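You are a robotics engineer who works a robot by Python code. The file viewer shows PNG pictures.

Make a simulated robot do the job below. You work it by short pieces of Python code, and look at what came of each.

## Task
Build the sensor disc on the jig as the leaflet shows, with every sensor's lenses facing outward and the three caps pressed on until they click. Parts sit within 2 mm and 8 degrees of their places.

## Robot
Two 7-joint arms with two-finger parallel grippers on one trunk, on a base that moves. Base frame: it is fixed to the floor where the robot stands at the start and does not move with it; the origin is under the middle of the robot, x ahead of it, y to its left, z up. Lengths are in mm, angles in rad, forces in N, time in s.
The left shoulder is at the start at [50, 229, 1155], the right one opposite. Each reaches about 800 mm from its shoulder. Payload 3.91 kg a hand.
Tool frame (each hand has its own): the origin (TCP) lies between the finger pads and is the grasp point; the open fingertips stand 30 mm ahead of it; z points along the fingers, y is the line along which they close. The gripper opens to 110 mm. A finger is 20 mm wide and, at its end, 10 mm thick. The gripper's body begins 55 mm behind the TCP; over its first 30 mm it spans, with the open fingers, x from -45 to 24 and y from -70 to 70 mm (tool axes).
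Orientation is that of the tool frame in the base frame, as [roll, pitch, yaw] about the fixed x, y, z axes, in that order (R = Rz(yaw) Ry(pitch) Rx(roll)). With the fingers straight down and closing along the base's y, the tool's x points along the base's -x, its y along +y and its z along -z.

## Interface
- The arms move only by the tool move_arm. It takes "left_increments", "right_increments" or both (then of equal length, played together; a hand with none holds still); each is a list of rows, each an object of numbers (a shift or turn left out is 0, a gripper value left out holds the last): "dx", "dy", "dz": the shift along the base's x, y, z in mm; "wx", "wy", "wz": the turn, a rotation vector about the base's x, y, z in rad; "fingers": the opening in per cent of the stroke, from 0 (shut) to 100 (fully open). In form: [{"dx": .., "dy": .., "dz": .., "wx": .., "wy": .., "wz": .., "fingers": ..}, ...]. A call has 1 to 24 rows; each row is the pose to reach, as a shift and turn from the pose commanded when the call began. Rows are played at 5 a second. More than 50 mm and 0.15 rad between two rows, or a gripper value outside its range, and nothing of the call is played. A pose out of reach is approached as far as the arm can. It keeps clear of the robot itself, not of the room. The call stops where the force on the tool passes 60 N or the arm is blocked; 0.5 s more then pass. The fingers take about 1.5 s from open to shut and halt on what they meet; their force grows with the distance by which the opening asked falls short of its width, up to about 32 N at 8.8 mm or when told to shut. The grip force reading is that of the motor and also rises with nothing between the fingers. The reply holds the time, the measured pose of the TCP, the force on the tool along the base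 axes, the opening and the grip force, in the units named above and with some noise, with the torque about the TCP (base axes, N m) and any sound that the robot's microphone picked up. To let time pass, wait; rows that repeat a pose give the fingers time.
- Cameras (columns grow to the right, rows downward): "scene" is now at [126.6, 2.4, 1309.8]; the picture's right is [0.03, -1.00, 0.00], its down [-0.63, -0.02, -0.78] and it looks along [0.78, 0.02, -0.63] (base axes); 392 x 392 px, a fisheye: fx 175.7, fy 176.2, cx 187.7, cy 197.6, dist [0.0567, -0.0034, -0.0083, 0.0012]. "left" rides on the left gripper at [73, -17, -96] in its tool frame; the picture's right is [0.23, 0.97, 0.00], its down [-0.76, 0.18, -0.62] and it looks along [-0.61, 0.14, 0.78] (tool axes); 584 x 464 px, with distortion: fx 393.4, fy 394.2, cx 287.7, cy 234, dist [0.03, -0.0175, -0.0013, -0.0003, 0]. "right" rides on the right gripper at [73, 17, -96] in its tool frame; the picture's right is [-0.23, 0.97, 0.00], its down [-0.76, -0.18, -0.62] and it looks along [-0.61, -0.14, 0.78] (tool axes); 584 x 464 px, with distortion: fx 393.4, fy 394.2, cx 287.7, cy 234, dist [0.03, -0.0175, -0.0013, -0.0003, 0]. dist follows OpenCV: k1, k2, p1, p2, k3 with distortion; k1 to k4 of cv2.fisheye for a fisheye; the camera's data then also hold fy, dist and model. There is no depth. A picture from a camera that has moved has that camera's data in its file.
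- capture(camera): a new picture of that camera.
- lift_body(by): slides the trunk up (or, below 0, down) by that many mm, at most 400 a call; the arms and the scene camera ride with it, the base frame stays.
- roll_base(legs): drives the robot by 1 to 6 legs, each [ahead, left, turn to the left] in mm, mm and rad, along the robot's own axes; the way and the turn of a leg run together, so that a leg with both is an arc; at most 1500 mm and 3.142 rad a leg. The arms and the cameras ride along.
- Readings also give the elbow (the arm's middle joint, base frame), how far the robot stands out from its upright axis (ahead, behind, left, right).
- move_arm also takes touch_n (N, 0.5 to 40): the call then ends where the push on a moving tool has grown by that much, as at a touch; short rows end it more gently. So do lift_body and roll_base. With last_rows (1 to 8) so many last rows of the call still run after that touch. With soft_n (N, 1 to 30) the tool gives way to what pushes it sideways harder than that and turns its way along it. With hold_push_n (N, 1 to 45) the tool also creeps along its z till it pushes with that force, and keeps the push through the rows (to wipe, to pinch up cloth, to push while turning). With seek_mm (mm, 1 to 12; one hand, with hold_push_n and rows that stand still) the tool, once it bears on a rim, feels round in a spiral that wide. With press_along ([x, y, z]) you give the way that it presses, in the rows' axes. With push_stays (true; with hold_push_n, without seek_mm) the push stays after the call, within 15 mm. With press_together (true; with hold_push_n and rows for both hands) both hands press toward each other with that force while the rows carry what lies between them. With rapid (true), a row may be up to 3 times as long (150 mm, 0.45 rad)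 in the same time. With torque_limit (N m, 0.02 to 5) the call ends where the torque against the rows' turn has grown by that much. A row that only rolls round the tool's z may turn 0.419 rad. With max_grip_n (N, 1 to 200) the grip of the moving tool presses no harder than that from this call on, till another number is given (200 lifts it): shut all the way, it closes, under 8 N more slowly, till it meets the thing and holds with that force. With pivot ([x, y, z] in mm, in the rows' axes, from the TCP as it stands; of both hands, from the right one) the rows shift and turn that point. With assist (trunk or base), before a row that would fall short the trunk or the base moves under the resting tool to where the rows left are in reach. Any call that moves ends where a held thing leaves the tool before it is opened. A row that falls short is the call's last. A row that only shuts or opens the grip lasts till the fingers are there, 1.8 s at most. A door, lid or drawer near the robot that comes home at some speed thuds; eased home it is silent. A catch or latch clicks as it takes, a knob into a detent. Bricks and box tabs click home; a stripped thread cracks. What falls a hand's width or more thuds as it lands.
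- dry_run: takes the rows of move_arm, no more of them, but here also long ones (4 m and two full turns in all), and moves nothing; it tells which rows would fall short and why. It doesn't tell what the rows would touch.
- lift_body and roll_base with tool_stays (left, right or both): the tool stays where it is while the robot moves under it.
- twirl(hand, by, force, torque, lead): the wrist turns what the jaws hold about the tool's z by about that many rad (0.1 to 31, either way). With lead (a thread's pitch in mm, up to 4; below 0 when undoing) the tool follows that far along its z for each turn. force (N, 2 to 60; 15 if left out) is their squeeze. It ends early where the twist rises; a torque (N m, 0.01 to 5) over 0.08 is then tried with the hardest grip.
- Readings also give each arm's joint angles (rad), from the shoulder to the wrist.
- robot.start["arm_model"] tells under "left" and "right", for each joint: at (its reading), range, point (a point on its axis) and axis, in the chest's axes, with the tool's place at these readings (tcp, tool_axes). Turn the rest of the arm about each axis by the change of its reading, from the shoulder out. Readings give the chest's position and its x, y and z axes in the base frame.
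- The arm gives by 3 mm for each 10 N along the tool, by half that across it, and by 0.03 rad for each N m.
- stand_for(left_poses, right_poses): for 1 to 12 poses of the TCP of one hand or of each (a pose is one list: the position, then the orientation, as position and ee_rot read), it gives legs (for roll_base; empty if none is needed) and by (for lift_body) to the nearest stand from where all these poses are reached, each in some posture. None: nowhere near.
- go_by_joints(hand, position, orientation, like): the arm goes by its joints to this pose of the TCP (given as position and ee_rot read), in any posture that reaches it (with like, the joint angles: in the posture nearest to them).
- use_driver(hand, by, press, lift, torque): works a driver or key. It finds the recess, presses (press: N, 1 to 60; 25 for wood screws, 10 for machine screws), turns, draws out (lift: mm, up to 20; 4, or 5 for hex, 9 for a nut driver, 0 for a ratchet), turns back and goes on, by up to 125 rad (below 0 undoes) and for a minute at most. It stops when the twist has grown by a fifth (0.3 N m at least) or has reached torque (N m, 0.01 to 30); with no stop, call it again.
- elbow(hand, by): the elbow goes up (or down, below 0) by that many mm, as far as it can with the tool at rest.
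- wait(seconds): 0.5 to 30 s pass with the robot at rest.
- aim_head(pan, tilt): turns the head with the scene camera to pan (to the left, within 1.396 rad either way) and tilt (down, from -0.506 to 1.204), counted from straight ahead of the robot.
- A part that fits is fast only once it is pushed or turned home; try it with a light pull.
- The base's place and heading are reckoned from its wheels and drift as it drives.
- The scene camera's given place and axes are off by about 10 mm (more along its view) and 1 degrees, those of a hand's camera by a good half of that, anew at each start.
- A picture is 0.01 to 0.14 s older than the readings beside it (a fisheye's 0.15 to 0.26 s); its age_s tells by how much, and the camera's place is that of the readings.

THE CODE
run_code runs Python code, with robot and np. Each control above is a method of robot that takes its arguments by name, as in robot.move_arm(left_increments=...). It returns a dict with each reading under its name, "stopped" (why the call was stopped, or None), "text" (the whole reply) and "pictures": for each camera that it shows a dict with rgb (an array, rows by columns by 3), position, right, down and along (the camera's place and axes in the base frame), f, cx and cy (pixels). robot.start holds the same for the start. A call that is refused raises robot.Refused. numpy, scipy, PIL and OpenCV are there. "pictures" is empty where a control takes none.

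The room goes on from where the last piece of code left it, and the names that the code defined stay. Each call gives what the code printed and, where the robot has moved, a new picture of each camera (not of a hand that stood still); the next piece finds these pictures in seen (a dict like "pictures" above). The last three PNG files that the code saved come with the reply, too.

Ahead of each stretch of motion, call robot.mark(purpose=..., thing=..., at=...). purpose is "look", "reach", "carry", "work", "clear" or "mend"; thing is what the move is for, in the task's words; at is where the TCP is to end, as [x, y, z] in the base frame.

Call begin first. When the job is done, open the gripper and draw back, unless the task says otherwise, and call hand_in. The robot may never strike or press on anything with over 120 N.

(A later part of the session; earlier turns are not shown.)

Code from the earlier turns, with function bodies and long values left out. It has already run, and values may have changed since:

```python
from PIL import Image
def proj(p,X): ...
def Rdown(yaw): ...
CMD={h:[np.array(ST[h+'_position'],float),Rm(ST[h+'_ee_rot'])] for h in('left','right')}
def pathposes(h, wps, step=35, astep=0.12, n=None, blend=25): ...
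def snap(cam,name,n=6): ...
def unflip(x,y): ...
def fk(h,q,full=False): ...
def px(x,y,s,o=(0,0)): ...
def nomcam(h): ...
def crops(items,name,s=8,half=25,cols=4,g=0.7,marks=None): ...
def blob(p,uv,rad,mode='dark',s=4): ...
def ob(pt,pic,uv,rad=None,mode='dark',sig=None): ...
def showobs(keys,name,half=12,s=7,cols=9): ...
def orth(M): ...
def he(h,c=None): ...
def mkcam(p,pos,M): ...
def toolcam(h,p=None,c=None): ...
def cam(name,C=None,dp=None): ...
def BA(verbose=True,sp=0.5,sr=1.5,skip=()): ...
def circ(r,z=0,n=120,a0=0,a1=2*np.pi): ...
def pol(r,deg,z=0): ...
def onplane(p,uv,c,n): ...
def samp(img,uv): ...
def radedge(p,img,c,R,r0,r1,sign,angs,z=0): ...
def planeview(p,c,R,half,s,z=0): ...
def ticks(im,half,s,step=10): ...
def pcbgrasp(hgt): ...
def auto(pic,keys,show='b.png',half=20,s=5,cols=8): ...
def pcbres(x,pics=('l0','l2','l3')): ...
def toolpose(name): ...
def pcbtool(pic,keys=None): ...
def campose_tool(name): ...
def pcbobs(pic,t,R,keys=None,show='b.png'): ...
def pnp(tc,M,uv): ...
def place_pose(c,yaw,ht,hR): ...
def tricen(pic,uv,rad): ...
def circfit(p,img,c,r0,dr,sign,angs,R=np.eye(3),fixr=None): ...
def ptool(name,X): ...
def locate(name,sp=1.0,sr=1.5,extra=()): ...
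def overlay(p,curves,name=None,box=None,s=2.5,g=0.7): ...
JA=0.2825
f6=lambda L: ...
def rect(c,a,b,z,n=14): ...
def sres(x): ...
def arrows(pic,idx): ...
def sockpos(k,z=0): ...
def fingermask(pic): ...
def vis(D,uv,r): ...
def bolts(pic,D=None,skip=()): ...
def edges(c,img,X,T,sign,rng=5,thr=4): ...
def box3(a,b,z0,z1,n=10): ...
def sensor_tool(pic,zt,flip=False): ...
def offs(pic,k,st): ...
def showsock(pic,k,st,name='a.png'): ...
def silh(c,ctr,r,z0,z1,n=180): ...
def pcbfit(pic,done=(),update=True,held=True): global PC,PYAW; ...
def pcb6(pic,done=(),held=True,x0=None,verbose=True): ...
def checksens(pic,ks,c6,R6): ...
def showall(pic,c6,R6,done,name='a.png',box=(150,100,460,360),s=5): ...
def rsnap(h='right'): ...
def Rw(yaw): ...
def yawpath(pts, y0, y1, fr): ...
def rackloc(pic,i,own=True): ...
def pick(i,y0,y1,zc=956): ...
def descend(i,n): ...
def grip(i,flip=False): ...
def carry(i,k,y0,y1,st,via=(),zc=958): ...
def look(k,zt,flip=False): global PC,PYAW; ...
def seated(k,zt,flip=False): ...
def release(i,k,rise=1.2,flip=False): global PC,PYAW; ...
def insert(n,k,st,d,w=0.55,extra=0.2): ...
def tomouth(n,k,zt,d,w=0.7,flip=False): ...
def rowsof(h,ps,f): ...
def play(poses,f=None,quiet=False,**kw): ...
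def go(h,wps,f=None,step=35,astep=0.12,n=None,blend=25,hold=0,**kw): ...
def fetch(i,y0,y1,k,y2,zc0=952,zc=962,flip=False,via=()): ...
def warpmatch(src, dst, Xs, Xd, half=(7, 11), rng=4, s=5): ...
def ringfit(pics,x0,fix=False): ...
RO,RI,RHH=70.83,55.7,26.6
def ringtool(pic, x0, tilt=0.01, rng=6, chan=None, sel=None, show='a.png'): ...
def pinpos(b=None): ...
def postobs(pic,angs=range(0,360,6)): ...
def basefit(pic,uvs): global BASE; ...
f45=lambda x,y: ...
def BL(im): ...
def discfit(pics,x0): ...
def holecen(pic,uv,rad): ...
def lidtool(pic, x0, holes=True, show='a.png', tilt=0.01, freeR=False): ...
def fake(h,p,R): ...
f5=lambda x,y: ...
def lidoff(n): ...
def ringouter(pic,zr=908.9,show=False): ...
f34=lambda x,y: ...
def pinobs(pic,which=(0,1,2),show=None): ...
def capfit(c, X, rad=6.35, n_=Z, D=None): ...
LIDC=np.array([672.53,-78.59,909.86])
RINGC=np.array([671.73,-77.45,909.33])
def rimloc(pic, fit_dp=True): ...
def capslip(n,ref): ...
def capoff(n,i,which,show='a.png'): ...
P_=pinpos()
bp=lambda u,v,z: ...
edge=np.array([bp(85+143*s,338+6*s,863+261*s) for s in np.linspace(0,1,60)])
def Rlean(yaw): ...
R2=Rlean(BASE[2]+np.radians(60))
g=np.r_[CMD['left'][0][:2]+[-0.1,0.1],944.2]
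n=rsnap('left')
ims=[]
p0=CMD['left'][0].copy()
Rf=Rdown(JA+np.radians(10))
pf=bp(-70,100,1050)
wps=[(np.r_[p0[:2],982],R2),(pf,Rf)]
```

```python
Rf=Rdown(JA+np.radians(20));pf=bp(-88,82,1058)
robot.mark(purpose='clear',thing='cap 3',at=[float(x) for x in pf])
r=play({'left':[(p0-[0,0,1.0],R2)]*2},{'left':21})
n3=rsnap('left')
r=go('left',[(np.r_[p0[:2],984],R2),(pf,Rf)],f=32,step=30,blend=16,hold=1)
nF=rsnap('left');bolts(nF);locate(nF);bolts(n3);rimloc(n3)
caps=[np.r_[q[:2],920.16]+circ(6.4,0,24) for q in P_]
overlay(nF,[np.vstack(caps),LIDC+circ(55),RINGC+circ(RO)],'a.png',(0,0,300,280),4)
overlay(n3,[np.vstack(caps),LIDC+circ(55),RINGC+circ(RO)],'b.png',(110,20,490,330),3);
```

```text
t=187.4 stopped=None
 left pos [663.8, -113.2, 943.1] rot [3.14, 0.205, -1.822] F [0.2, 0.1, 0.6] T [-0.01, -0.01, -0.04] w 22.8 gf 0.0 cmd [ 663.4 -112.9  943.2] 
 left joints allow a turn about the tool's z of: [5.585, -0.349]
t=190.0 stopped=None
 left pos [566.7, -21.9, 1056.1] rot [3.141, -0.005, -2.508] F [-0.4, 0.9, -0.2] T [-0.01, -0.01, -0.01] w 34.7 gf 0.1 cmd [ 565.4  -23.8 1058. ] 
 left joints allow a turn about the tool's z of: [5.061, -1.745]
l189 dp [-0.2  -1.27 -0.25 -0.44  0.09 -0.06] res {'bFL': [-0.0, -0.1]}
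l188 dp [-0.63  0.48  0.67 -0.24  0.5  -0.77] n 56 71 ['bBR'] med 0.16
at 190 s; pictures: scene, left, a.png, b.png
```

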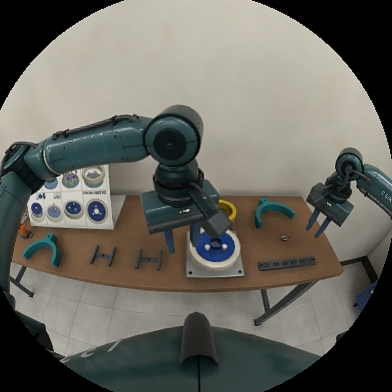

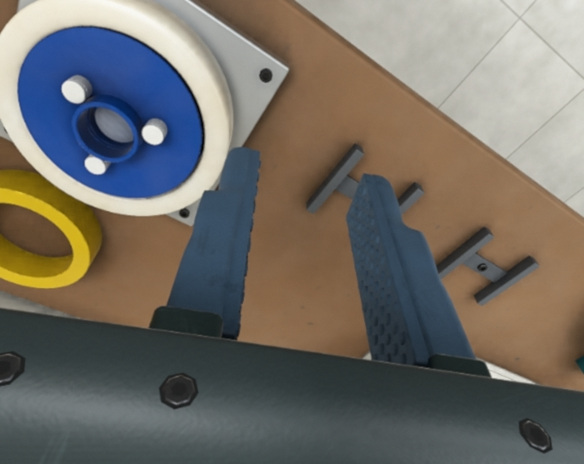

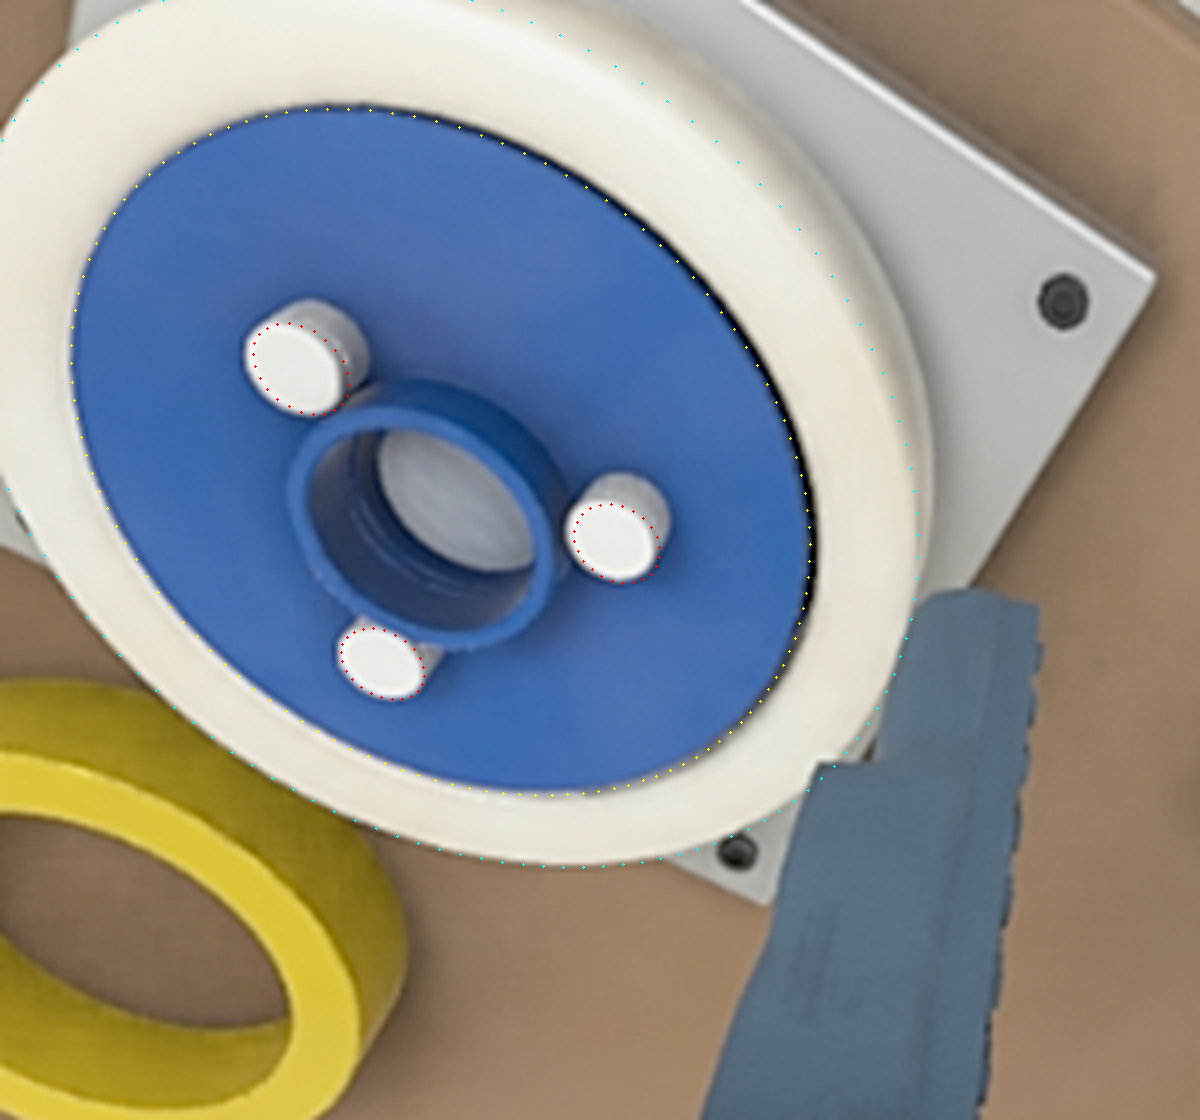

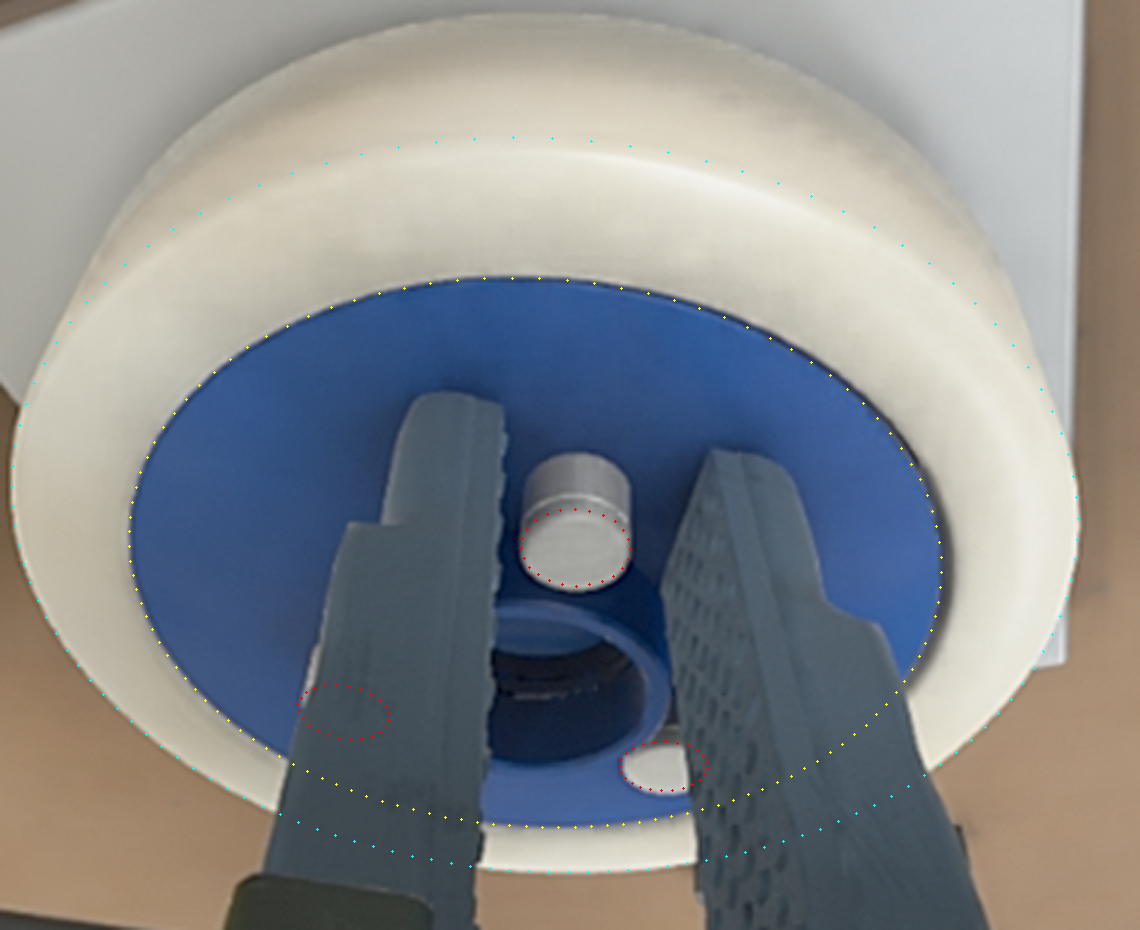

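```python
snap('scene','s31');overlay('s31',[edge],'a.png',(0,110,392,320),3.5)
for q in P_: X=capfit(cam(nF),np.r_[q[:2],920.4]);print((X-q)[:2].round(2))
```

```text
cap [698.62 -71.01 920.4 ] r 6.37 n 45 med 0.073
[-0.1  -0.46]
cap [653.31 -59.96 920.4 ] r 6.38 n 45 med 0.037
[ 0.13 -1.13]
cap [ 666.45 -104.87  920.4 ] r 6.32 n 45 med 0.032
[ 0.65 -0.74]
at 190 s; pictures: a.png
```

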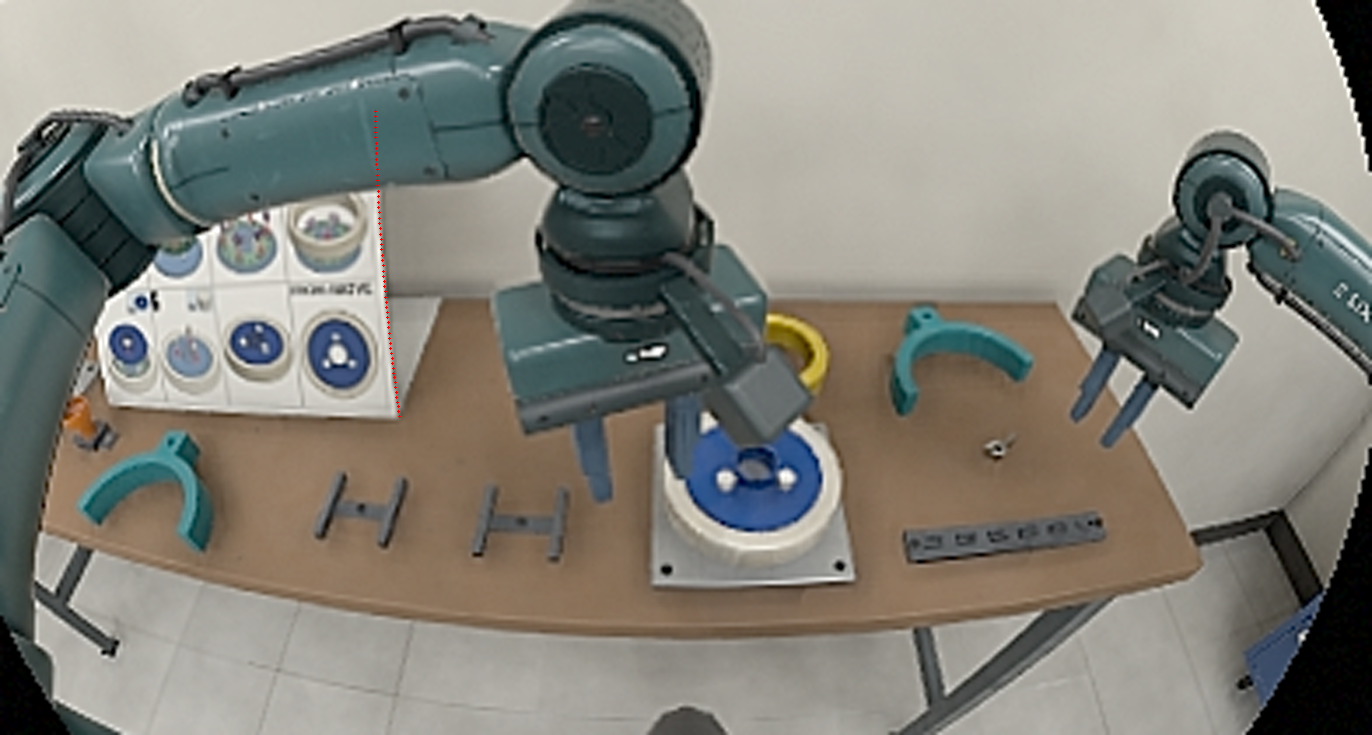

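Request:
hand_in()

```text
Handed in.
```

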